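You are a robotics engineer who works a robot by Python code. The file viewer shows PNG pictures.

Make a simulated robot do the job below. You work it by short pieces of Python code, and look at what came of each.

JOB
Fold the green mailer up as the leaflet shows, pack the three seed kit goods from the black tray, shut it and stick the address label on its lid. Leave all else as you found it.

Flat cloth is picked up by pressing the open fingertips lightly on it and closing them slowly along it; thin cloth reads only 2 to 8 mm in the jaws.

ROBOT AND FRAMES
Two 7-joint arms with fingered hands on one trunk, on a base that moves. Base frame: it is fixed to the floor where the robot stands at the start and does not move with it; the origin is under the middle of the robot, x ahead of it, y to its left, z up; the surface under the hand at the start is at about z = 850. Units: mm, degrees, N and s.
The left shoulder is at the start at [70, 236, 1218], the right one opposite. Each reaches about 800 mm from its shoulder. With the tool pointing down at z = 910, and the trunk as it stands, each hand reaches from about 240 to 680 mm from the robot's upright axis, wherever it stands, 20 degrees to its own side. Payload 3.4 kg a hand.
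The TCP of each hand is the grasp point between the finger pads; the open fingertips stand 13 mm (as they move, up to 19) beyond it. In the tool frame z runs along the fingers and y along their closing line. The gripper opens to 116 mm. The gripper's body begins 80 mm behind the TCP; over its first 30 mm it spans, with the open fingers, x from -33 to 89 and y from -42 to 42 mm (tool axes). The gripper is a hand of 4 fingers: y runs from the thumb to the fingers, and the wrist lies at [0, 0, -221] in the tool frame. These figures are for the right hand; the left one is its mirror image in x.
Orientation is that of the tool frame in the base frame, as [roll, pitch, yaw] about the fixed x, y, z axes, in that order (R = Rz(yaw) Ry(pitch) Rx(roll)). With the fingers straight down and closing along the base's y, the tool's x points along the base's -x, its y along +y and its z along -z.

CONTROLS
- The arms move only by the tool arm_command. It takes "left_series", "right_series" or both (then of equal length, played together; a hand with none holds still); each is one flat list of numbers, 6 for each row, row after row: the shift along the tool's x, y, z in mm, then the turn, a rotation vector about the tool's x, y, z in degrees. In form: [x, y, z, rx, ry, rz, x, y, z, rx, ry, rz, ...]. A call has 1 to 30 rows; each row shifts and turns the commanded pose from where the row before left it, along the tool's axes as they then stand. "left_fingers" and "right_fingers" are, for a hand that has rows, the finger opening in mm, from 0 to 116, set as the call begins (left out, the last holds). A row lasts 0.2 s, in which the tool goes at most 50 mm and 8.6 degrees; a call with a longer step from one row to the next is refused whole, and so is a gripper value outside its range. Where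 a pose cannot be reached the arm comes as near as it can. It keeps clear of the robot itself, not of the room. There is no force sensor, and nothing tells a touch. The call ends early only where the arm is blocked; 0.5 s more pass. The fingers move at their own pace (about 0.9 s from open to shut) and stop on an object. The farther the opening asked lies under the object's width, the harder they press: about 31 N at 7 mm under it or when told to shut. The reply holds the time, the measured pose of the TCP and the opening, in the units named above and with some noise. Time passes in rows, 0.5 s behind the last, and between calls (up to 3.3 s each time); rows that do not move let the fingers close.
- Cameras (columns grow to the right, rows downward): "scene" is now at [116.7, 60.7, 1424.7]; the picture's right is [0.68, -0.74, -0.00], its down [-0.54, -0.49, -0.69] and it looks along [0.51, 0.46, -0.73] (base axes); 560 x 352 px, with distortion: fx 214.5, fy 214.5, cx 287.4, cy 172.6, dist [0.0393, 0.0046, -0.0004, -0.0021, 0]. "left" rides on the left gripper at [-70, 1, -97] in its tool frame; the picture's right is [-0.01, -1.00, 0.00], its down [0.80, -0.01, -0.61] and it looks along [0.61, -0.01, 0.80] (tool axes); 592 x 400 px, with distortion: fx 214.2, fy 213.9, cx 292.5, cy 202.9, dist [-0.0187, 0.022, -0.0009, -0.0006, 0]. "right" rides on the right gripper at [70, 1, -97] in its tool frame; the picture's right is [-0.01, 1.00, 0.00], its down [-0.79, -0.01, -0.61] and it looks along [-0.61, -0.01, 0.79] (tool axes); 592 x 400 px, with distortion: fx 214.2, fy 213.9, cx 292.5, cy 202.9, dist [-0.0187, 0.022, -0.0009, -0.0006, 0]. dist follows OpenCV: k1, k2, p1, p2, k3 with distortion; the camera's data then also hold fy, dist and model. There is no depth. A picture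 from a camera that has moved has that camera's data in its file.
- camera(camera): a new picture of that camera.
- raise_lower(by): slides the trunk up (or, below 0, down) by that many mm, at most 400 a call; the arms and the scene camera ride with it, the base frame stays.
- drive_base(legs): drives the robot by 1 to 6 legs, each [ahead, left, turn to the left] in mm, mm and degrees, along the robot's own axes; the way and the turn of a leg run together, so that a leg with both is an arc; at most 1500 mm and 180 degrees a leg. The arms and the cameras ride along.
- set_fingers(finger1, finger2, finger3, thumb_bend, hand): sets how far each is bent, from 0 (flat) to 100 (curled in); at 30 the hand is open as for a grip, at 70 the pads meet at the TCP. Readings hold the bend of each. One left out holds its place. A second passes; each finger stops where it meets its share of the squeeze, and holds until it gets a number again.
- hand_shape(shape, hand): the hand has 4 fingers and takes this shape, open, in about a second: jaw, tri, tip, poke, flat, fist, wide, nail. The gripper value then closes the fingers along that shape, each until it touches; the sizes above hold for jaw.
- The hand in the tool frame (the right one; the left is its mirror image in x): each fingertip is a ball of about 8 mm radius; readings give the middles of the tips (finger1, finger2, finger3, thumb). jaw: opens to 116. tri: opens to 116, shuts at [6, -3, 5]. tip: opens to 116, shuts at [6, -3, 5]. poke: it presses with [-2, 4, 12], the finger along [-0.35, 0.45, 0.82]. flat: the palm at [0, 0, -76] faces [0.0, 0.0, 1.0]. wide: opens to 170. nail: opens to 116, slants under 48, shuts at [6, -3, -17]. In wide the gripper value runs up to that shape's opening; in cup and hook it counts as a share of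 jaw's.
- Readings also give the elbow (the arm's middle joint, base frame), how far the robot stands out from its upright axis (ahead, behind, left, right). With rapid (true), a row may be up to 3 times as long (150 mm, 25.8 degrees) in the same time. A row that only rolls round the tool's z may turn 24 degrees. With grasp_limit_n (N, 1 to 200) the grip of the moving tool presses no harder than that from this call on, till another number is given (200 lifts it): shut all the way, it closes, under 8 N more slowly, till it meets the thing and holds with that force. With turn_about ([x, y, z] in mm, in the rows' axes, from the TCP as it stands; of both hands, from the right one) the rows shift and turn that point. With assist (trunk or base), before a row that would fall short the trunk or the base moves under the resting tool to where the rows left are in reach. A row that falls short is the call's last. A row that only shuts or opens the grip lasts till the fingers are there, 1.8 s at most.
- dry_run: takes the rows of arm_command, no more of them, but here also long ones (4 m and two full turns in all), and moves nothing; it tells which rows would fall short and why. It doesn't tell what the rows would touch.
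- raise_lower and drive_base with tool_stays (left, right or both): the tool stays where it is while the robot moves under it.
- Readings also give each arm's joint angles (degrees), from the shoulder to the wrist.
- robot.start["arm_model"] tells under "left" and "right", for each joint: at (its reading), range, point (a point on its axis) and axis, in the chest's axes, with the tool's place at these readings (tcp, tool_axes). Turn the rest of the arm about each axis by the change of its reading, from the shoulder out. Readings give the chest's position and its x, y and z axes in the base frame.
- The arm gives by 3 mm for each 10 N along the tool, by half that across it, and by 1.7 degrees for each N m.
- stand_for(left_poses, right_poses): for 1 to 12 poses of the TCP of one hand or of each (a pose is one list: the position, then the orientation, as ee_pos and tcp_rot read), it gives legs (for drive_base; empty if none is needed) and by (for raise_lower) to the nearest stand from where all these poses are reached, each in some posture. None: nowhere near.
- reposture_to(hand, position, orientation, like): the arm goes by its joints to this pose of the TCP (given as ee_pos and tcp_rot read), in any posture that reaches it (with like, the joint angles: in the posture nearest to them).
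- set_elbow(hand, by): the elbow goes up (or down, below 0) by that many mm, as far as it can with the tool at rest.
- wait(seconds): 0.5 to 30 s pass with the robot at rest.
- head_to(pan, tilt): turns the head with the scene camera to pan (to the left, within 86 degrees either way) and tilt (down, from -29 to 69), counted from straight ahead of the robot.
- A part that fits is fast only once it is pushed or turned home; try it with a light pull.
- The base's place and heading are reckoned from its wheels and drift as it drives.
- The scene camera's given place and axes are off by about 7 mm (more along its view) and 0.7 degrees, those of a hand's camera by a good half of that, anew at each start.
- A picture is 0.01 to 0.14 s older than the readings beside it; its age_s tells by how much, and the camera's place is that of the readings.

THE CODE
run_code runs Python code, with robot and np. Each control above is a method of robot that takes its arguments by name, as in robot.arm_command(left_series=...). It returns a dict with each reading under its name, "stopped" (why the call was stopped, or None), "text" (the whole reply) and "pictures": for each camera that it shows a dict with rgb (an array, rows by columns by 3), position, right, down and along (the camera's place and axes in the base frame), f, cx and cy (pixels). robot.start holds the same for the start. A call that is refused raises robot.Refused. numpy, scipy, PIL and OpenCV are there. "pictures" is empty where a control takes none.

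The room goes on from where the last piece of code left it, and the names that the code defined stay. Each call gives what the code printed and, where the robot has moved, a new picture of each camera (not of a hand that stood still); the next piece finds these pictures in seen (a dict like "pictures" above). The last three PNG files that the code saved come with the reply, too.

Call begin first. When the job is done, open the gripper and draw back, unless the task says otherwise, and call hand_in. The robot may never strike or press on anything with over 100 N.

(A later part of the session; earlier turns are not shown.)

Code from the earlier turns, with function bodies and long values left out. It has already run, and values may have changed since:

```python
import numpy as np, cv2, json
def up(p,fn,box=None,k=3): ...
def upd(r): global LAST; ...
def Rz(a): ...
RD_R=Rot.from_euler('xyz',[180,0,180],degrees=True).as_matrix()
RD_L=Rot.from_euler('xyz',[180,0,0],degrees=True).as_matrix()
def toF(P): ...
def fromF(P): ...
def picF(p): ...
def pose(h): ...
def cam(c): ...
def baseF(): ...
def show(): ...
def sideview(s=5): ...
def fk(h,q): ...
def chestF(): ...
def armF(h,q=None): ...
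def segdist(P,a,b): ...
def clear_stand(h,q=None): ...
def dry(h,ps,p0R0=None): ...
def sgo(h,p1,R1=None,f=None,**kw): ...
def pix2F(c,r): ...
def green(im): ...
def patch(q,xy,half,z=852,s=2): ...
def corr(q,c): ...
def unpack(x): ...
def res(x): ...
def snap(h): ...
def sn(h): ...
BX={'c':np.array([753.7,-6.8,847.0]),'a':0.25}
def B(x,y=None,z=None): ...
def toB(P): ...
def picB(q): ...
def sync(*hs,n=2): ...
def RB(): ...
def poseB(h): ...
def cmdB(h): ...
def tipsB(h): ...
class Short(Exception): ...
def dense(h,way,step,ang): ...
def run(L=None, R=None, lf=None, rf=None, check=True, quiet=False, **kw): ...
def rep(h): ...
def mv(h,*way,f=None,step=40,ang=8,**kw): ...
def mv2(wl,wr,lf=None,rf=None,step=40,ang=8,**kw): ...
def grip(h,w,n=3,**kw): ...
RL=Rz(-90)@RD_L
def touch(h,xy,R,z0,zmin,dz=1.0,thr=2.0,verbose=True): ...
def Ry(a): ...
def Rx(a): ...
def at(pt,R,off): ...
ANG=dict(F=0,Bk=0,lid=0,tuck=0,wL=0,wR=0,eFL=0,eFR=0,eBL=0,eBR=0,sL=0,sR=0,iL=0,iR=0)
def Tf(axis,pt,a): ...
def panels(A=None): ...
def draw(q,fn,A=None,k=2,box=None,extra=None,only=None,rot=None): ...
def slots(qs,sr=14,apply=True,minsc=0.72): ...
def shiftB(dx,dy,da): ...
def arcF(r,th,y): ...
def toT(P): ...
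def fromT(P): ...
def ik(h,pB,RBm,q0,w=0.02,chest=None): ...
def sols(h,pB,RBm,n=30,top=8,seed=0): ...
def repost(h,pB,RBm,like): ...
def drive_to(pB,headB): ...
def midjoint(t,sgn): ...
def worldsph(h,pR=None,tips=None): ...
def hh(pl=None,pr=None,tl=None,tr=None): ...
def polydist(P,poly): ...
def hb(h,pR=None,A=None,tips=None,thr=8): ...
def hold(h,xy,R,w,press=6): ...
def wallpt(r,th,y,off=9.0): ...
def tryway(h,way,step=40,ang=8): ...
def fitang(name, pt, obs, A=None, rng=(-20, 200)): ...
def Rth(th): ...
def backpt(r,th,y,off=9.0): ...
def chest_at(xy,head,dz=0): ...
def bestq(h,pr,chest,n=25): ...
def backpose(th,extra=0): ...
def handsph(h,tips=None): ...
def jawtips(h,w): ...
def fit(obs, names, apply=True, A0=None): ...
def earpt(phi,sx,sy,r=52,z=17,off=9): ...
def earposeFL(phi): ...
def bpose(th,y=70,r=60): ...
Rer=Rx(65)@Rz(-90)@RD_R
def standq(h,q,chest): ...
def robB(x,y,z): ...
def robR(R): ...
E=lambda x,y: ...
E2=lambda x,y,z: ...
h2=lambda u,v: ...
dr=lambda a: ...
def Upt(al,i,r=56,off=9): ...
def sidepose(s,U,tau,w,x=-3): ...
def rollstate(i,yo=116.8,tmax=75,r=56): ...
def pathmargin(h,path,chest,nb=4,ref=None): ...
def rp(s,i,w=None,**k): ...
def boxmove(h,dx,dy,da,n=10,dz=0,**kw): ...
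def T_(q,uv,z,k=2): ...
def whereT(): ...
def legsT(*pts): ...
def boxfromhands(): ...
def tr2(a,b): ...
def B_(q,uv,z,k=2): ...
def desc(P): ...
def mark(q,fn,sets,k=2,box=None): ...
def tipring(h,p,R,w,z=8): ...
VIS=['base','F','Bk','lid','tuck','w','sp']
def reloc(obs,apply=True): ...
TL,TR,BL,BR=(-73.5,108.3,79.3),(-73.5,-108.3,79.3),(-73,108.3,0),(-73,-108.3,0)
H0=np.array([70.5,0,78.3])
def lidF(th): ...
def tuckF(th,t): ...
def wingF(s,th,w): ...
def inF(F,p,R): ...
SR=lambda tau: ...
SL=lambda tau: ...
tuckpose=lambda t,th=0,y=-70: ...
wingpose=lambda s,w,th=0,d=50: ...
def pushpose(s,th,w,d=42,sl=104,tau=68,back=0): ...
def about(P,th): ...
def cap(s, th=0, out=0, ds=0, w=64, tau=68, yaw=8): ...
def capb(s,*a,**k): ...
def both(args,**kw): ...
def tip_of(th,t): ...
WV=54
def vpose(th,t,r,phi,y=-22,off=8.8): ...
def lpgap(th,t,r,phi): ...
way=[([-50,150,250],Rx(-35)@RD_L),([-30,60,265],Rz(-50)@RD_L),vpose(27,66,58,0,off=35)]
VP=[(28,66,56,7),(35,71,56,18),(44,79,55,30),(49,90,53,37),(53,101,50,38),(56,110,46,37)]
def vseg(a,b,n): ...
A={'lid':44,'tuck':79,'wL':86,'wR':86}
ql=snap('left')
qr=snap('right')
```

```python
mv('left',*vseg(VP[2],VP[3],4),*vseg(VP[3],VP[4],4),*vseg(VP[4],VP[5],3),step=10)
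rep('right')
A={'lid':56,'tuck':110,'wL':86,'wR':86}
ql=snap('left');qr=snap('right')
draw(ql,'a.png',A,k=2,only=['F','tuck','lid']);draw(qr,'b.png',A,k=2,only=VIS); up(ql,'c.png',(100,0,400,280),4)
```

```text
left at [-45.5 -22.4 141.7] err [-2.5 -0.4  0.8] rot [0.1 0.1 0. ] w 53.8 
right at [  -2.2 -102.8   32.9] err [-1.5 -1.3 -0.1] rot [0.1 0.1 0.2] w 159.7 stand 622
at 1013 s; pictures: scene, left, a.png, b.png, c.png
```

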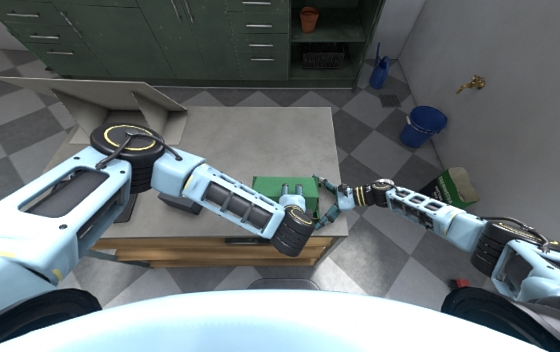

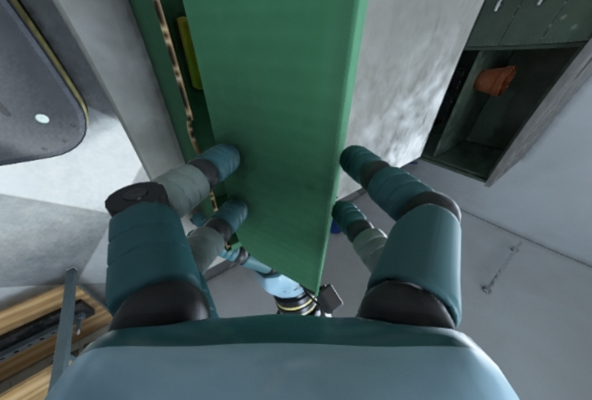

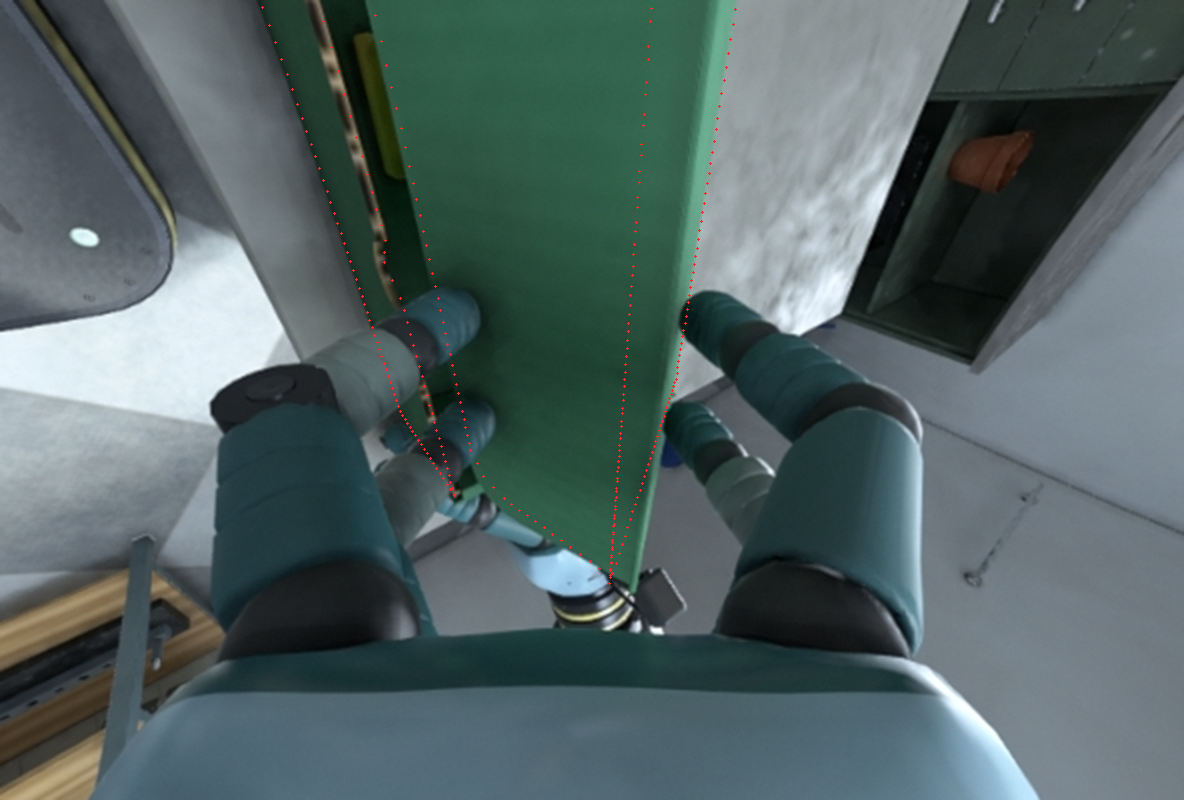

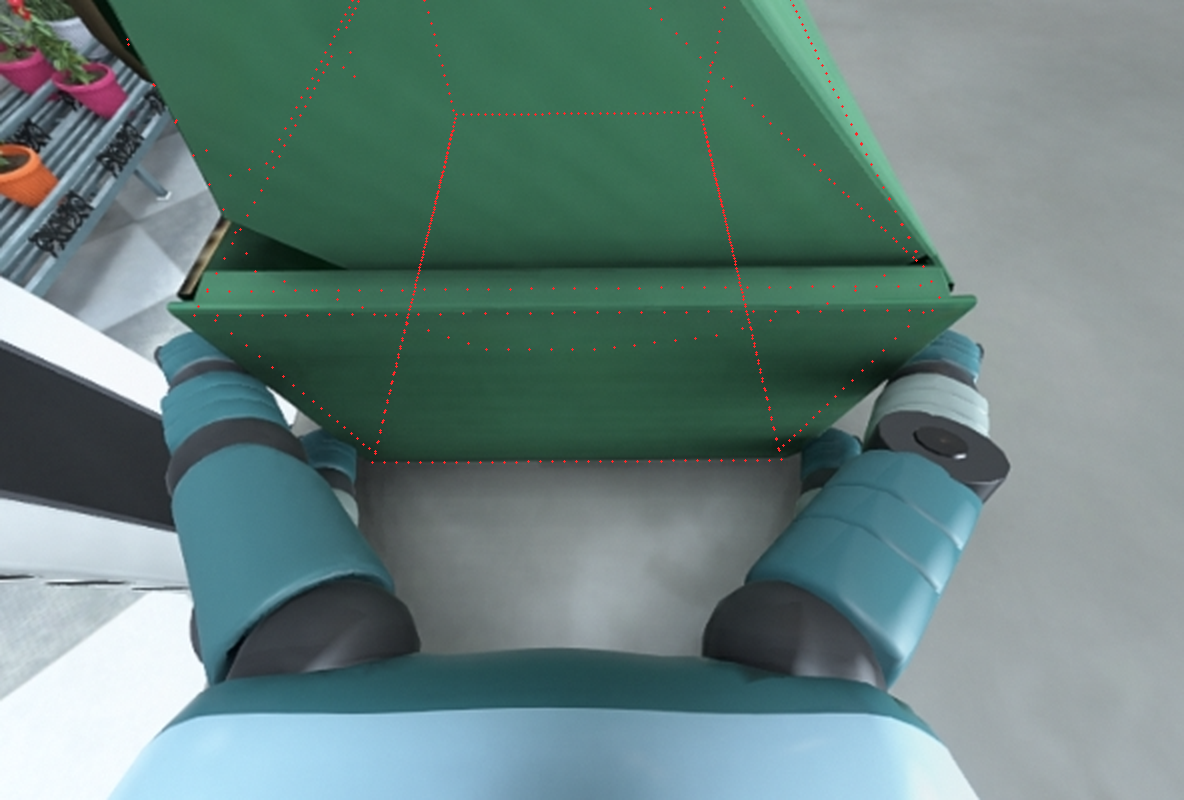

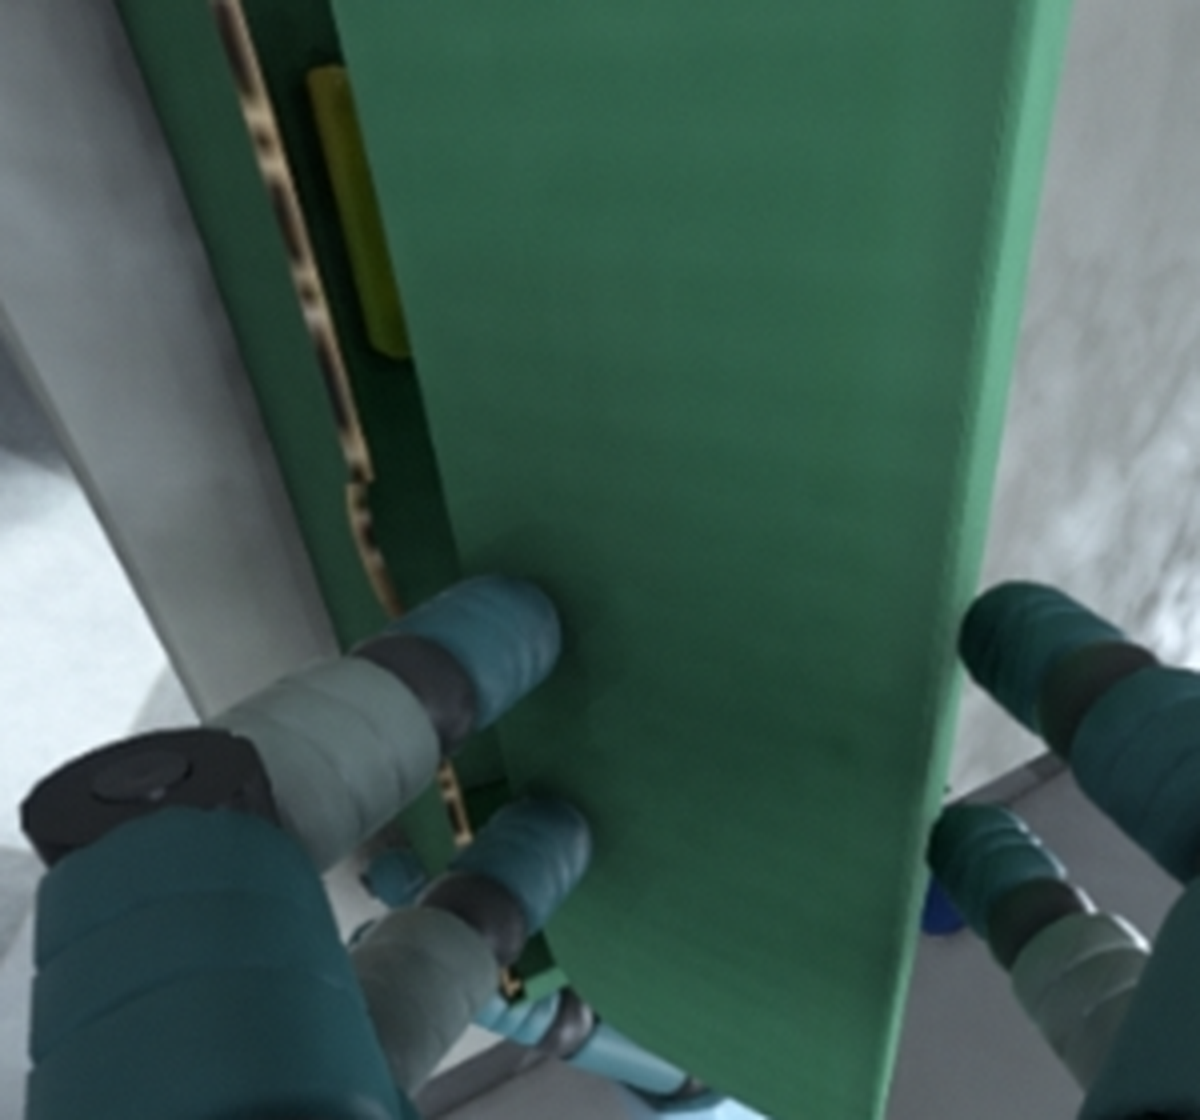

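```python
from scipy.optimize import brentq
def phi0(th,t,r,g=0):
    def f(phi):
        F=tuckF(th,t); T=F[0]+F[1]@[8.8,0,r]; Lp=T+(WV+13.4)*np.array([np.cos(np.radians(phi)),0,np.sin(np.radians(phi))])
        return (Ry(th)@(Lp-H0))[0]-8.8-g
    return brentq(f,-30,70)
VQ=[(53,112,52),(57,110,50),(61,108,47),(64,107,44),(67,106,39)]
VQ=[(*v,phi0(*v)) for v in VQ]
for v in VQ: print(np.round(v),lpgap(*v),tip_of(v[0],v[1]).round(),hb('left',vpose(*v),{'lid':v[0],'tuck':v[1]},jawtips('left',WV),thr=6))
mv('left',vpose(*VQ[0]),*vseg(VQ[0],VQ[1],3),*vseg(VQ[1],VQ[2],3),*vseg(VQ[2],VQ[3],2),step=4)
rep('right')
A={'lid':64,'tuck':107,'wL':86,'wR':86}
ql=snap('left');qr=snap('right')
draw(ql,'a.png',A,k=2,only=['F','tuck','lid']);draw(qr,'b.png',A,k=2,only=VIS)
```

```text
[ 53. 112.  52.  26.] (np.float64(-0.0), 98, array([-63., 114.])) [-60.   0.  93.] lid:0(3) tuck:1(1)
[ 57. 110.  50.  28.] (np.float64(-0.0), 98, array([-66., 108.])) [-63.   0.  84.] lid:0(3) tuck:1(0)
[ 61. 108.  47.  28.] (np.float64(0.0), 96, array([-69., 101.])) [-65.   0.  75.] lid:0(3) tuck:1(1)
[ 64. 107.  44.  26.] (np.float64(0.0), 94, array([-70.,  97.])) [-66.   0.  68.] lid:0(2) tuck:1(0)
[ 67. 106.  39.  23.] (np.float64(-0.0), 91, array([-71.,  95.])) [-67.   0.  61.] lid:0(3) tuck:1(0)
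left at [-45.9 -22.9 120.6] err [-1.8 -0.9  0.6] rot [0.2 0.1 0.1] w 51.9 
right at [  -2.2 -102.8   32.9] err [-1.5 -1.3 -0.1] rot [-0.1  0.  -0.3] w 158.3 stand 622
at 1016 s; pictures: scene, left, a.png, b.png
```

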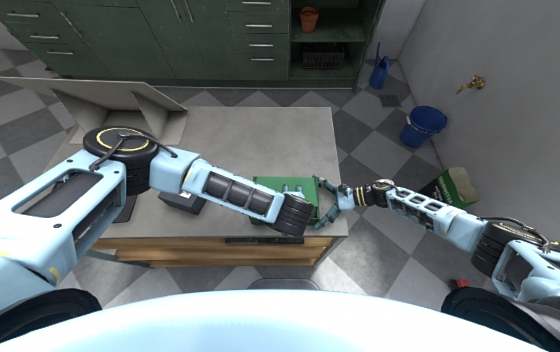

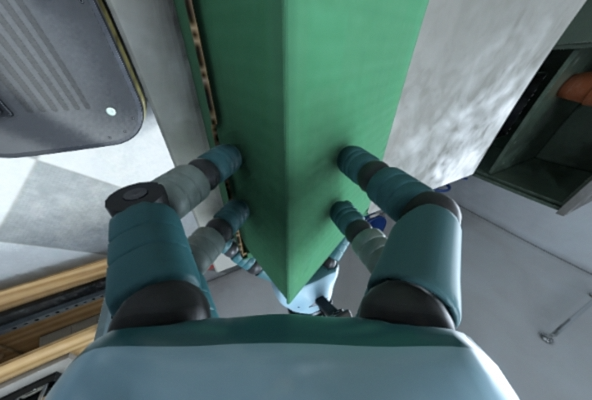

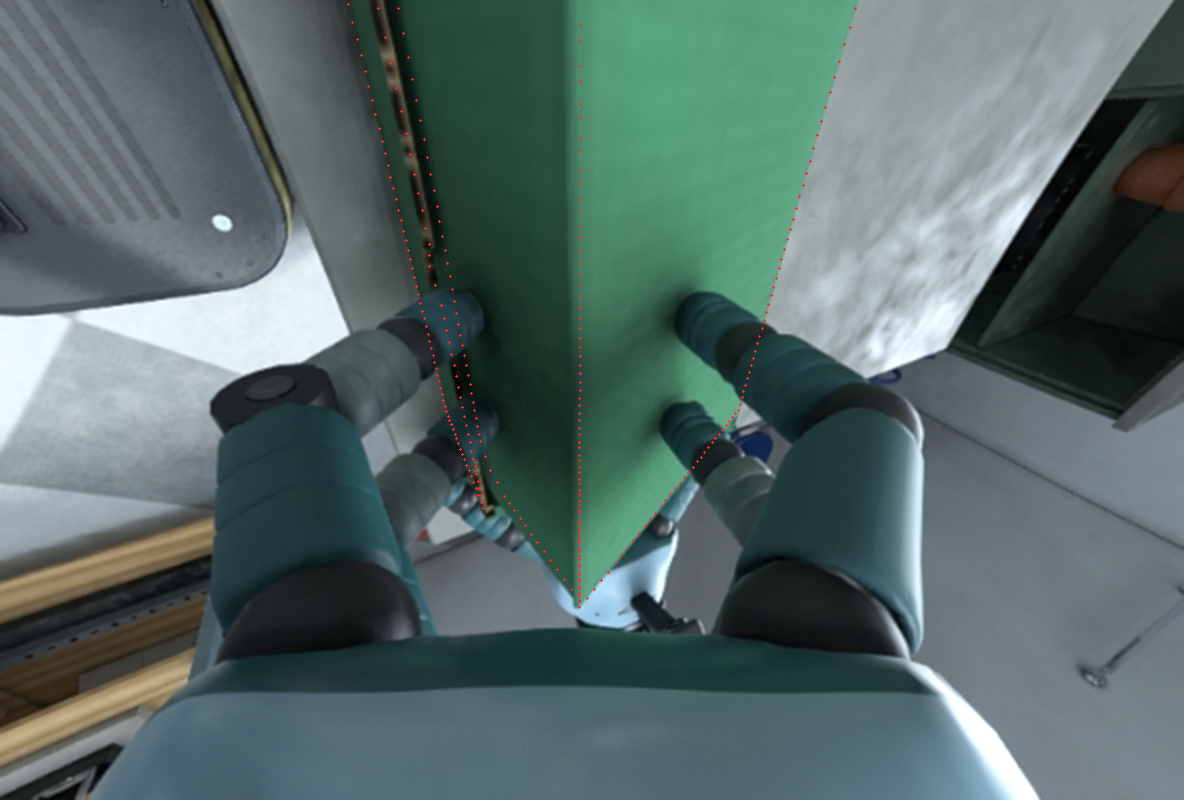

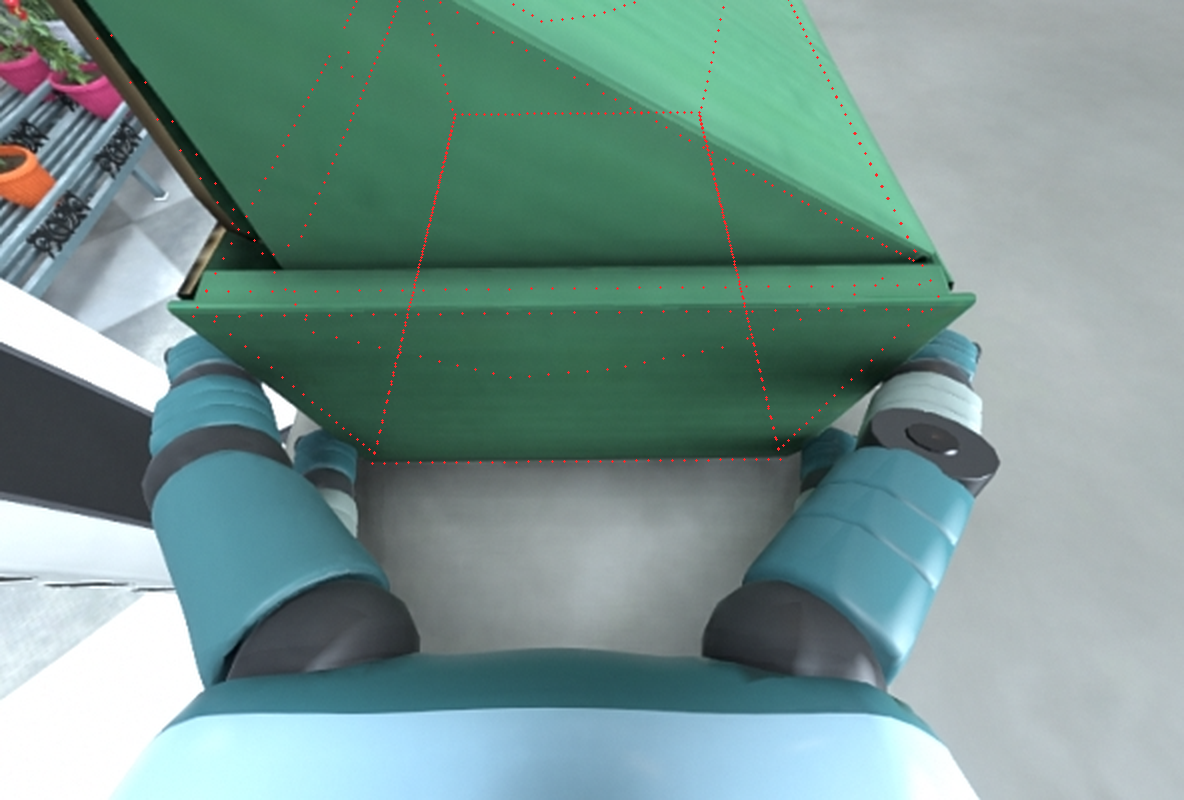

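```python
def lpose(th,s,phi,y=-22,off=8.8):
    Lp=H0+Ry(-th)@[off,0,s]; Lp[1]=y
    R=Ry(-phi)@RL; e=np.array([np.cos(np.radians(phi)),0,np.sin(np.radians(phi))])
    return Lp-e*(WV/2+6.7)-R@[0,0,8.5],R
LQ=[(67,91,23),(70,93,18),(73,95,14),(76,97,10),(79,99,6),(82,101,2),(85,103,-2),(88,104,-5),(90,105,-7),(91,105,-8)]
print(tryway('left',[lpose(*v) for v in LQ]))
mv('left',*vseg(VQ[3],VQ[4],2),*[lpose(*v) for v in LQ[1:5]],step=4)
qr=snap('right'); draw(qr,'a.png',{'lid':79,'tuck':97,'wL':86,'wR':86},k=2,only=VIS)
mv('left',*[lpose(*v) for v in LQ[5:]],step=4)
rep('right'); print(tipsB('left').round(1).tolist())
A={'lid':90,'tuck':90,'wL':86,'wR':86}
ql=snap('left');qr=snap('right')
up(ql,'b.png',None,2);up(qr,'c.png',None,2)
```

```text
every row is in reach
left at [-60.9 -21.  109.6] err [-1.5  1.  -1.2] rot [-0.1 -0.1 -0.2] w 52.0 
left at [-67.  -23.9  99.7] err [-0.2 -1.9  1.3] rot [-0.  -0.  -0.1] w 54.0 
right at [  -2.4 -102.6   32.6] err [-1.7 -1.1 -0.4] rot [ 0.   0.2 -0. ] w 149.3 stand 621
[[-101.9, -4.2, 99.7], [-102.7, -42.4, 100.4], [-32.6, -43.0, 90.9], [-34.1, -4.5, 90.6]]
at 1020 s; pictures: scene, right, left, a.png, b.png, c.png
```

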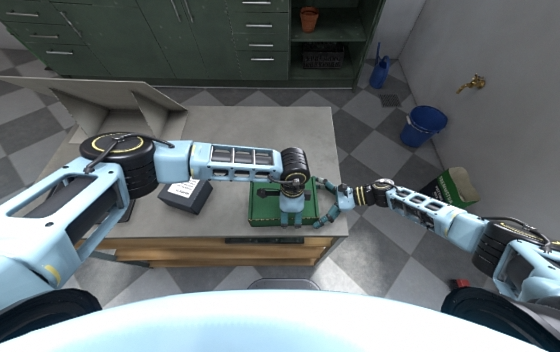

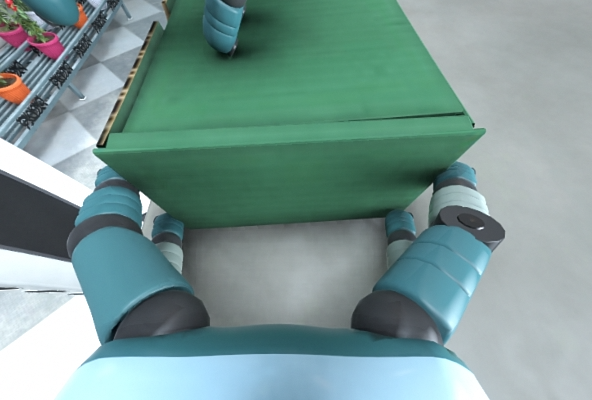

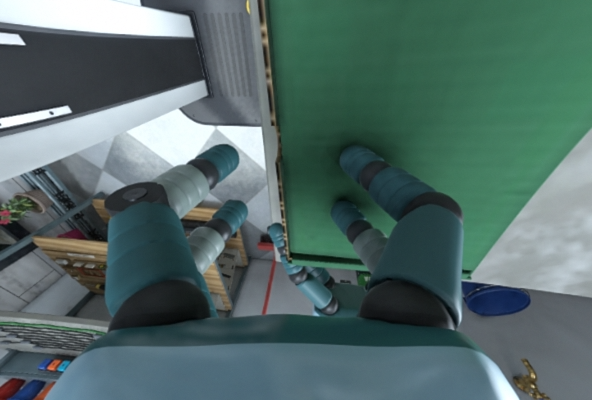

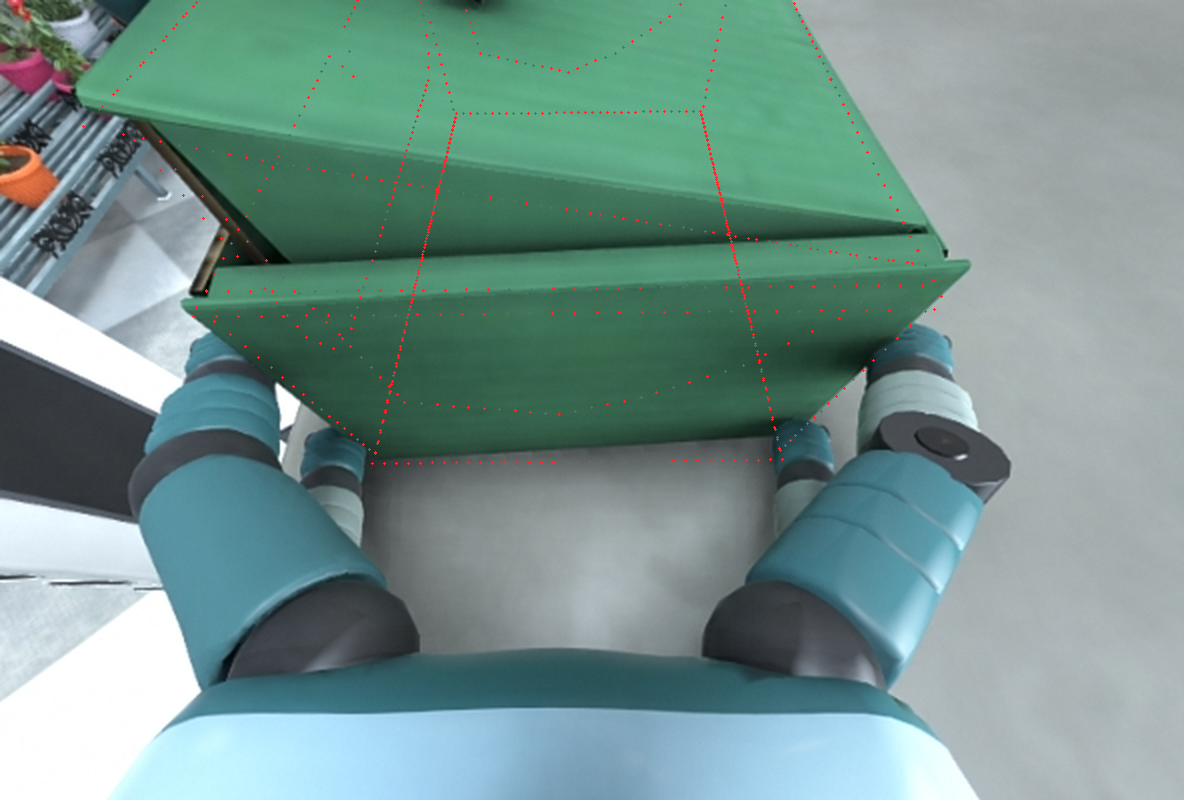

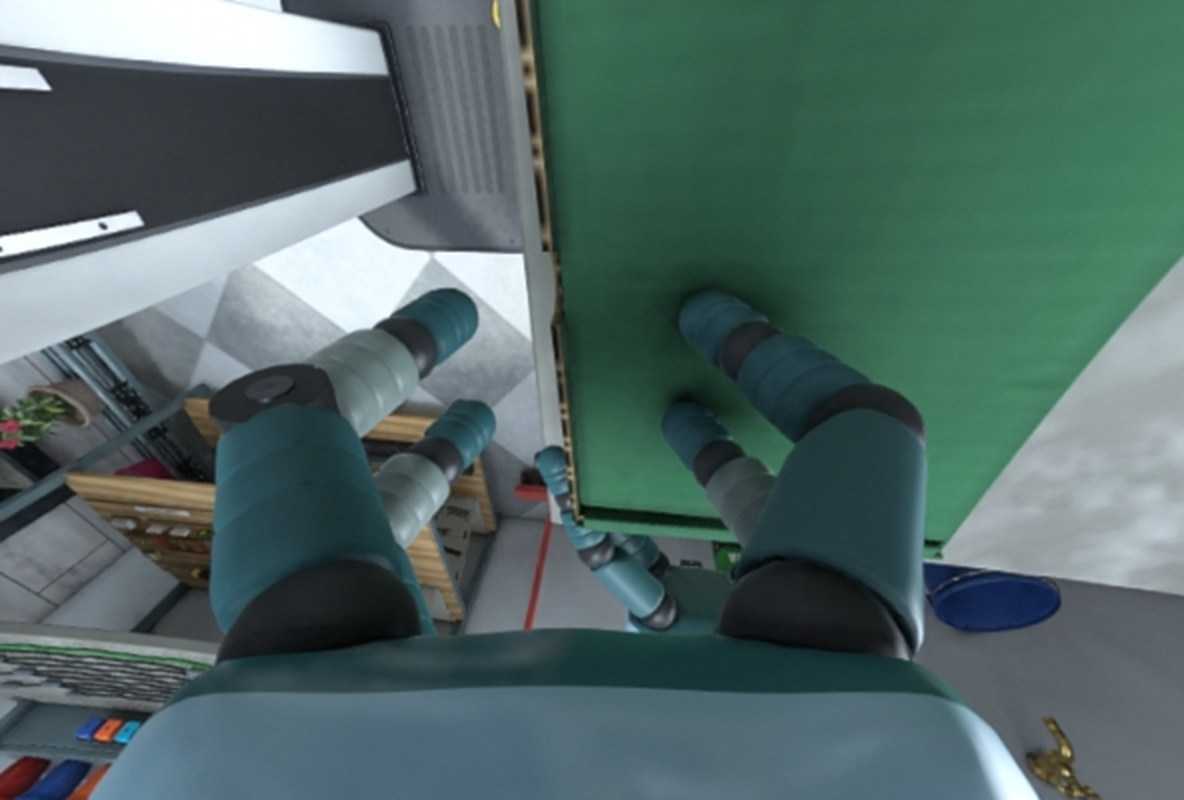

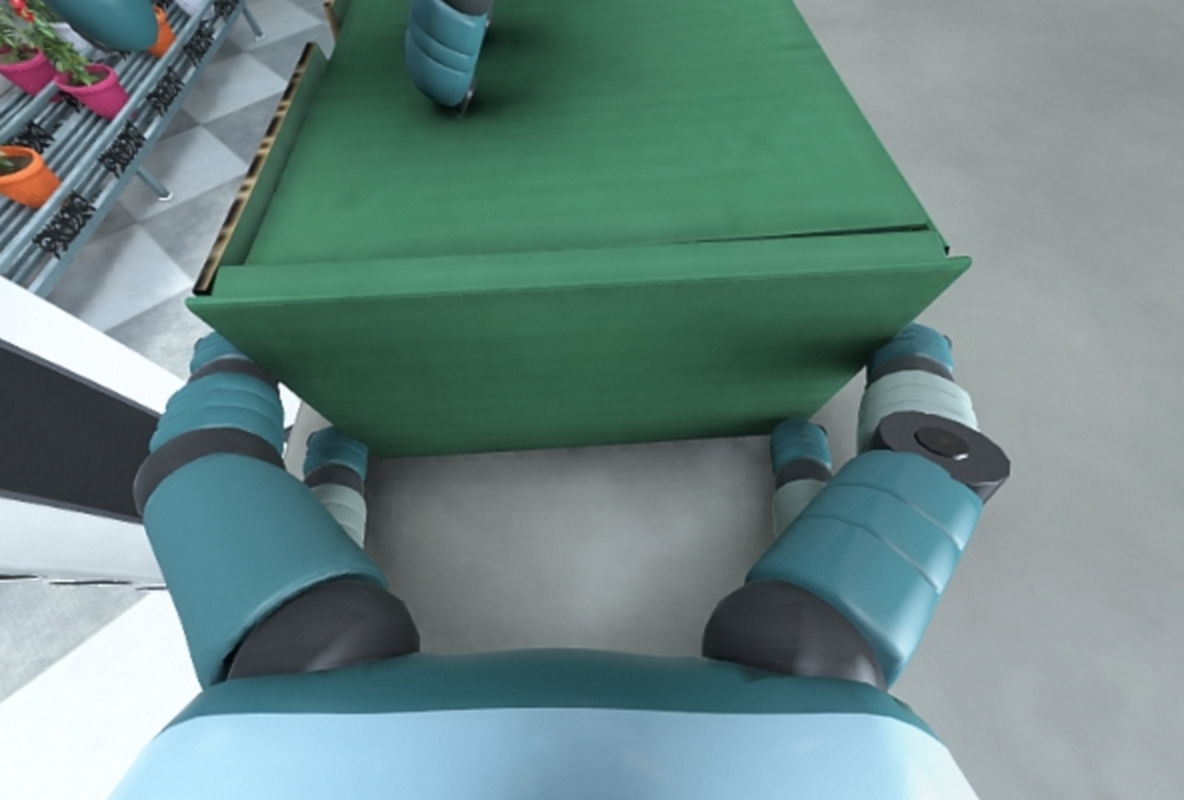

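```python
grip('right',170,n=3)
mv('right',([-1,-150,36],Rer),([-1,-190,45],Rer),step=15)
qr=snap('right'); up(qr,'a.png',(100,0,500,220),3)
p,R=cmdB('left')
mv('left',(p+[0,0,12],R),step=2); mv('left',(p+[0,0,70],R),step=15)
upd(robot.wait(seconds=2))
qr=snap('right'); up(qr,'b.png',(100,0,500,220),3)
ql=snap('left'); up(ql,'c.png',None,2)
```

```text
right at [  -1.9 -102.5   33. ] err [-1.2 -1.   0. ] rot [-0.   0.  -0.1] w 168.5 stand 621
right at [  -2.  -191.4   44.1] err [-1.  -1.4 -0.9] rot [-0.  -0.  -0.2] w 168.5 stand 696
left at [-68.3 -21.6 109.8] err [-1.5  0.4 -0.6] rot [ 0.   0.1 -0.1] w 53.5 
left at [-67.7 -23.4 167.4] err [-0.9 -1.4 -1. ] rot [ 0.   0.1 -0.1] w 53.5
at 1029 s; pictures: scene, right, left, a.png, b.png, c.png
```

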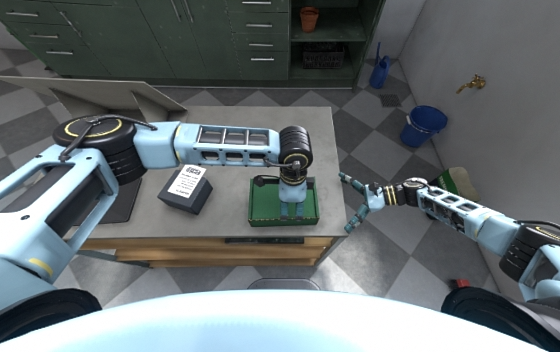

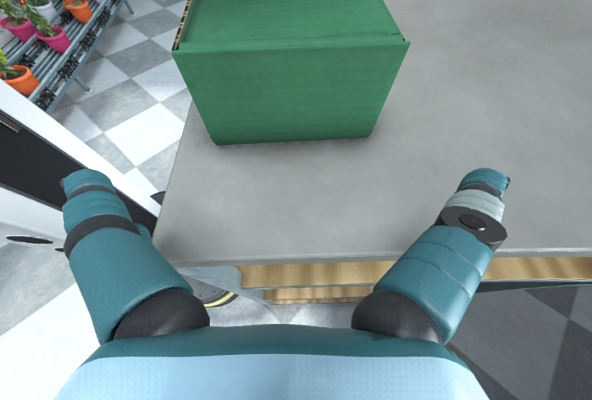

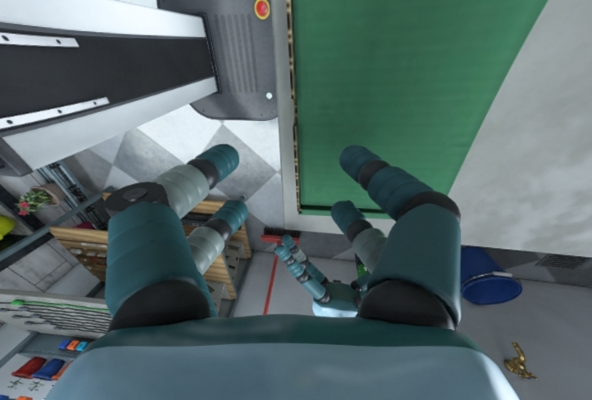

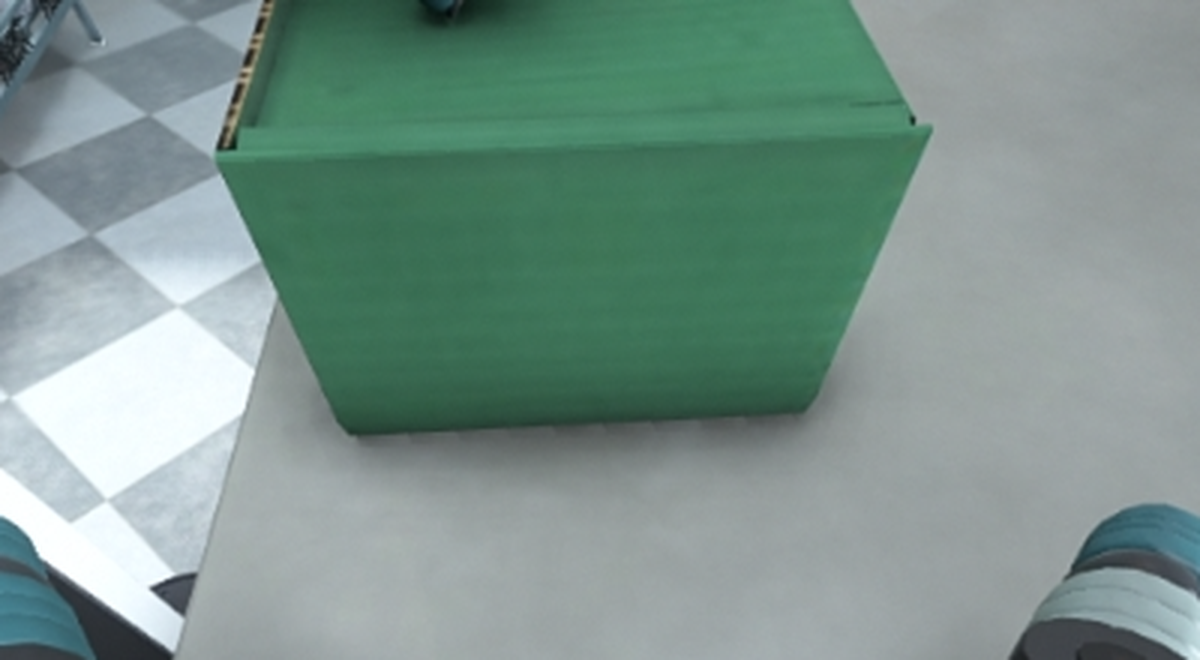

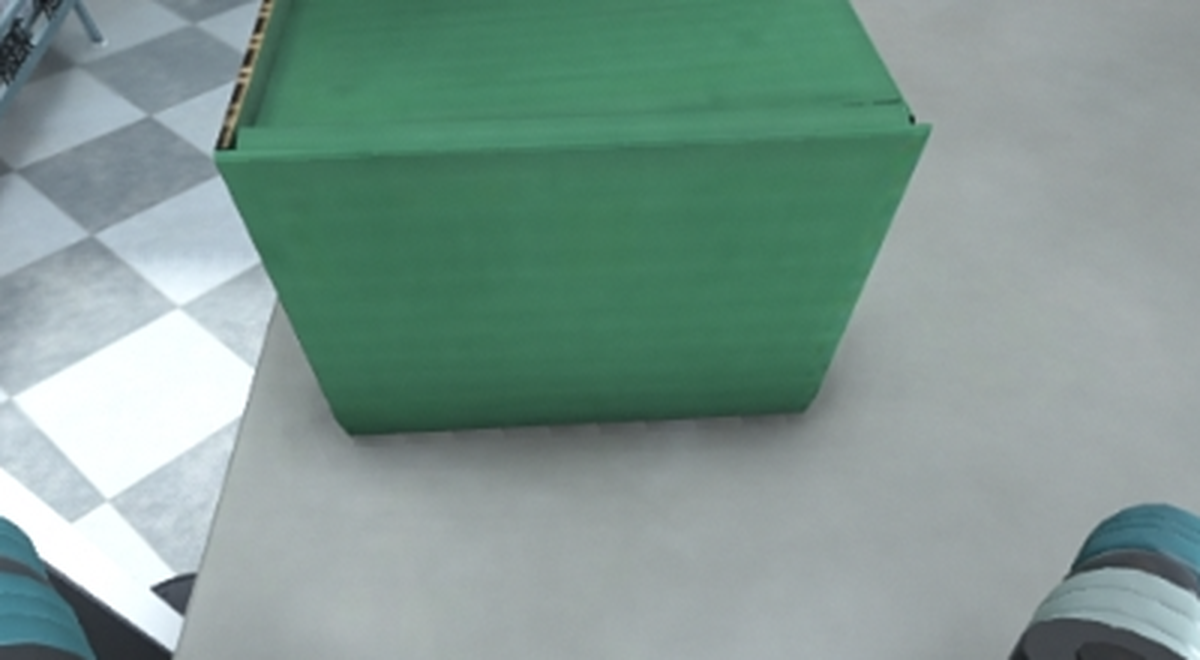

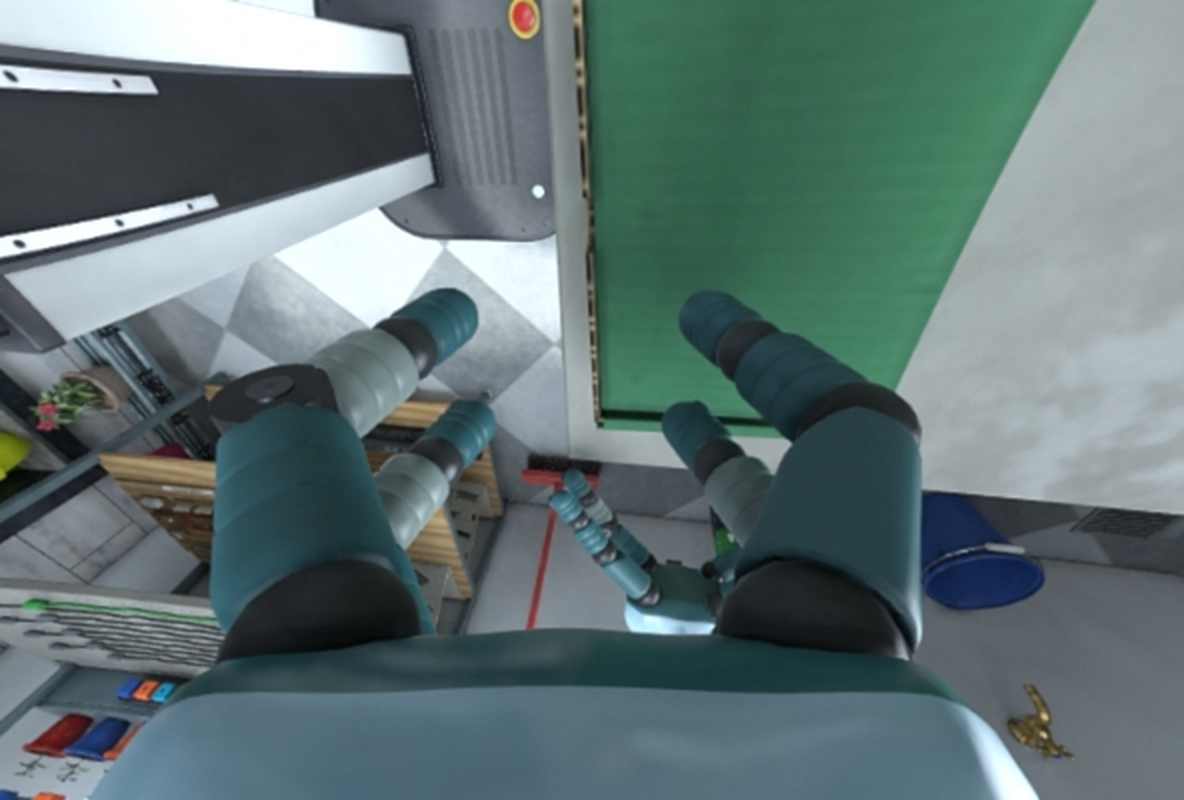

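```python
import inspect
ANG.update(lid=91,tuck=89,wL=86,wR=86)
print(ANG)
qs=snap('scene'); ql=snap('left'); qr=snap('right')
up(qs,'s.png',k=2.5); up(ql,'l.png',k=2); up(qr,'r.png',k=2)
rep('left'); rep('right')
print(robB(0,0,0), baseF()[1]-BX['a'])
print(TL,TR,BL,BR)
```

```text
{'F': 90, 'Bk': 90, 'lid': 91, 'tuck': 89, 'wL': 86, 'wR': 86, 'eFL': 90, 'eFR': 90, 'eBL': 90, 'eBR': 90, 'sL': 90, 'sR': 90, 'iL': 180, 'iR': 180}
left at [-67.7 -23.6 167.4] err [-0.8 -1.6 -1. ] rot [ 0.   0.1 -0.1] w 53.5 
right at [  -1.8 -191.4   44. ] err [-0.8 -1.4 -1. ] rot [-0.   0.  -0.1] w 168.5 stand 697
[-406.    -7.3    0. ] 361.2037954314188
(-73.5, 108.3, 79.3) (-73.5, -108.3, 79.3) (-73, 108.3, 0) (-73, -108.3, 0)
at 1029 s; pictures: s.png, l.png, r.png
```

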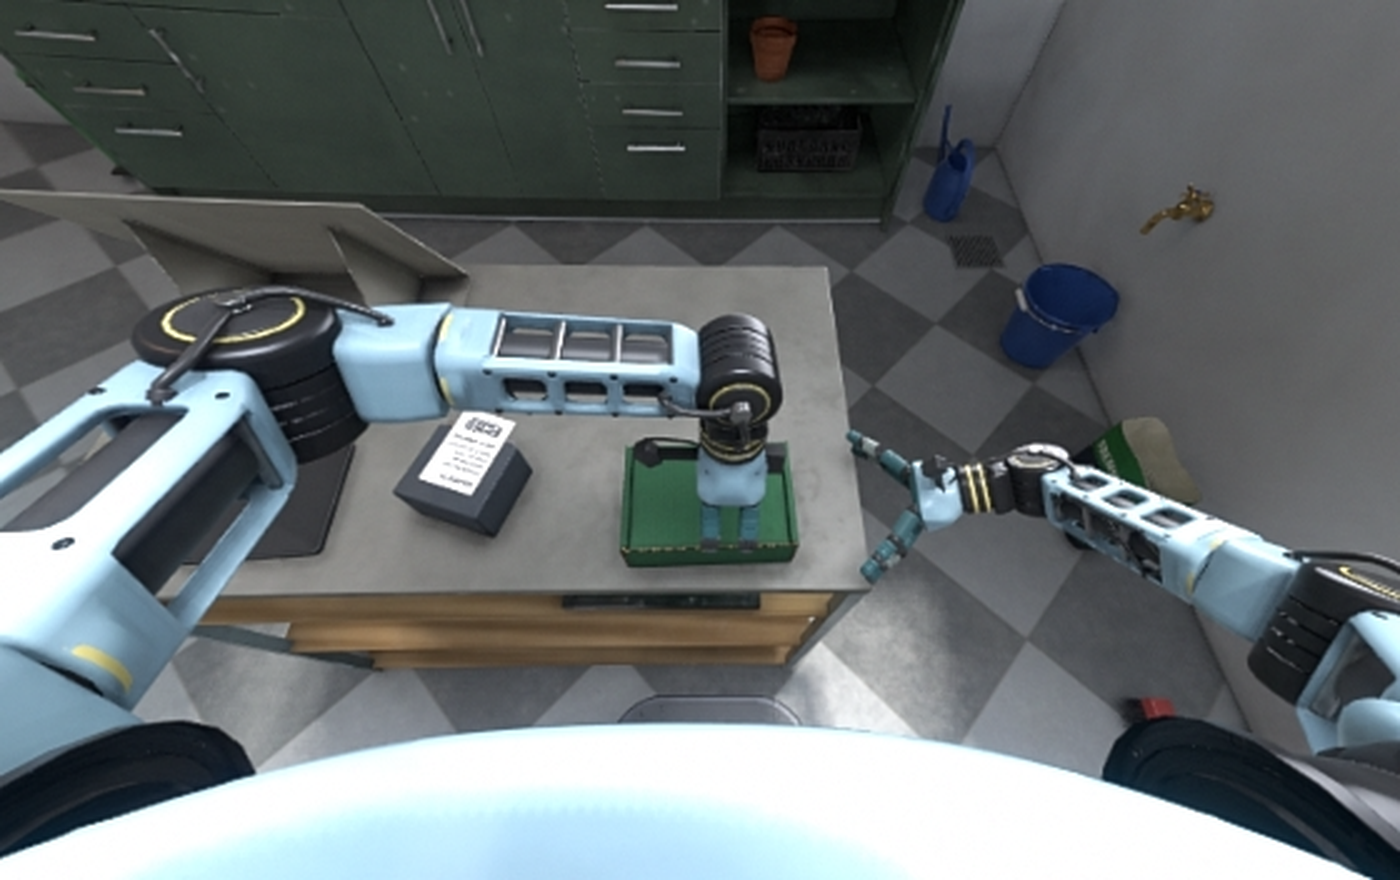

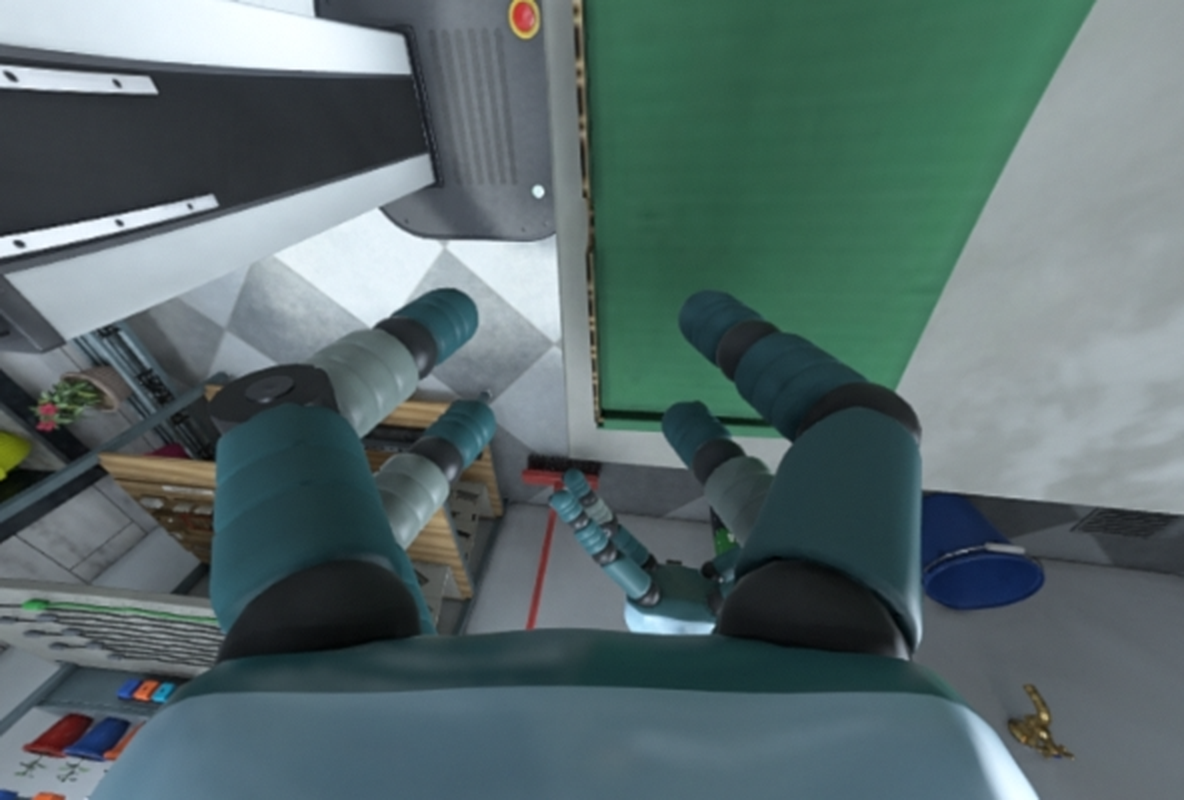

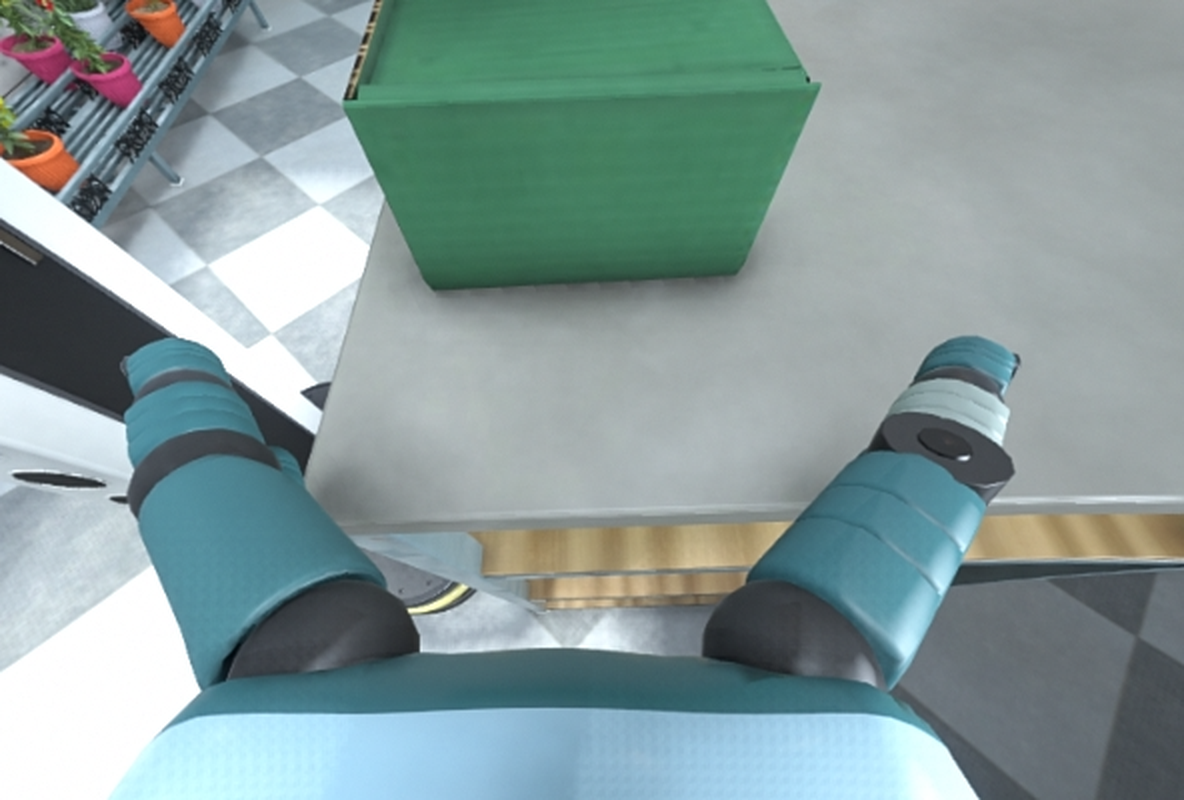

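```python
up(qs,'s1.png',box=(150,150,225,225),k=12)
draw(qs,'s2.png',k=10,box=(240,165,330,235),only=VIS)
draw(qr,'r.png',k=2,only=VIS)
print(RL, RD_L, RD_R, Rer, sep='\n')
```

```text
[[ 0. -1. -0.]
 [-1. -0. -0.]
 [ 0.  0. -1.]]
[[ 1.  0.  0.]
 [ 0. -1. -0.]
 [ 0.  0. -1.]]
[[-1.  0.  0.]
 [ 0.  1.  0.]
 [ 0.  0. -1.]]
[[-0.   1.   0. ]
 [ 0.4 -0.   0.9]
 [ 0.9  0.  -0.4]]
at 1029 s; pictures: s1.png, s2.png, r.png
```

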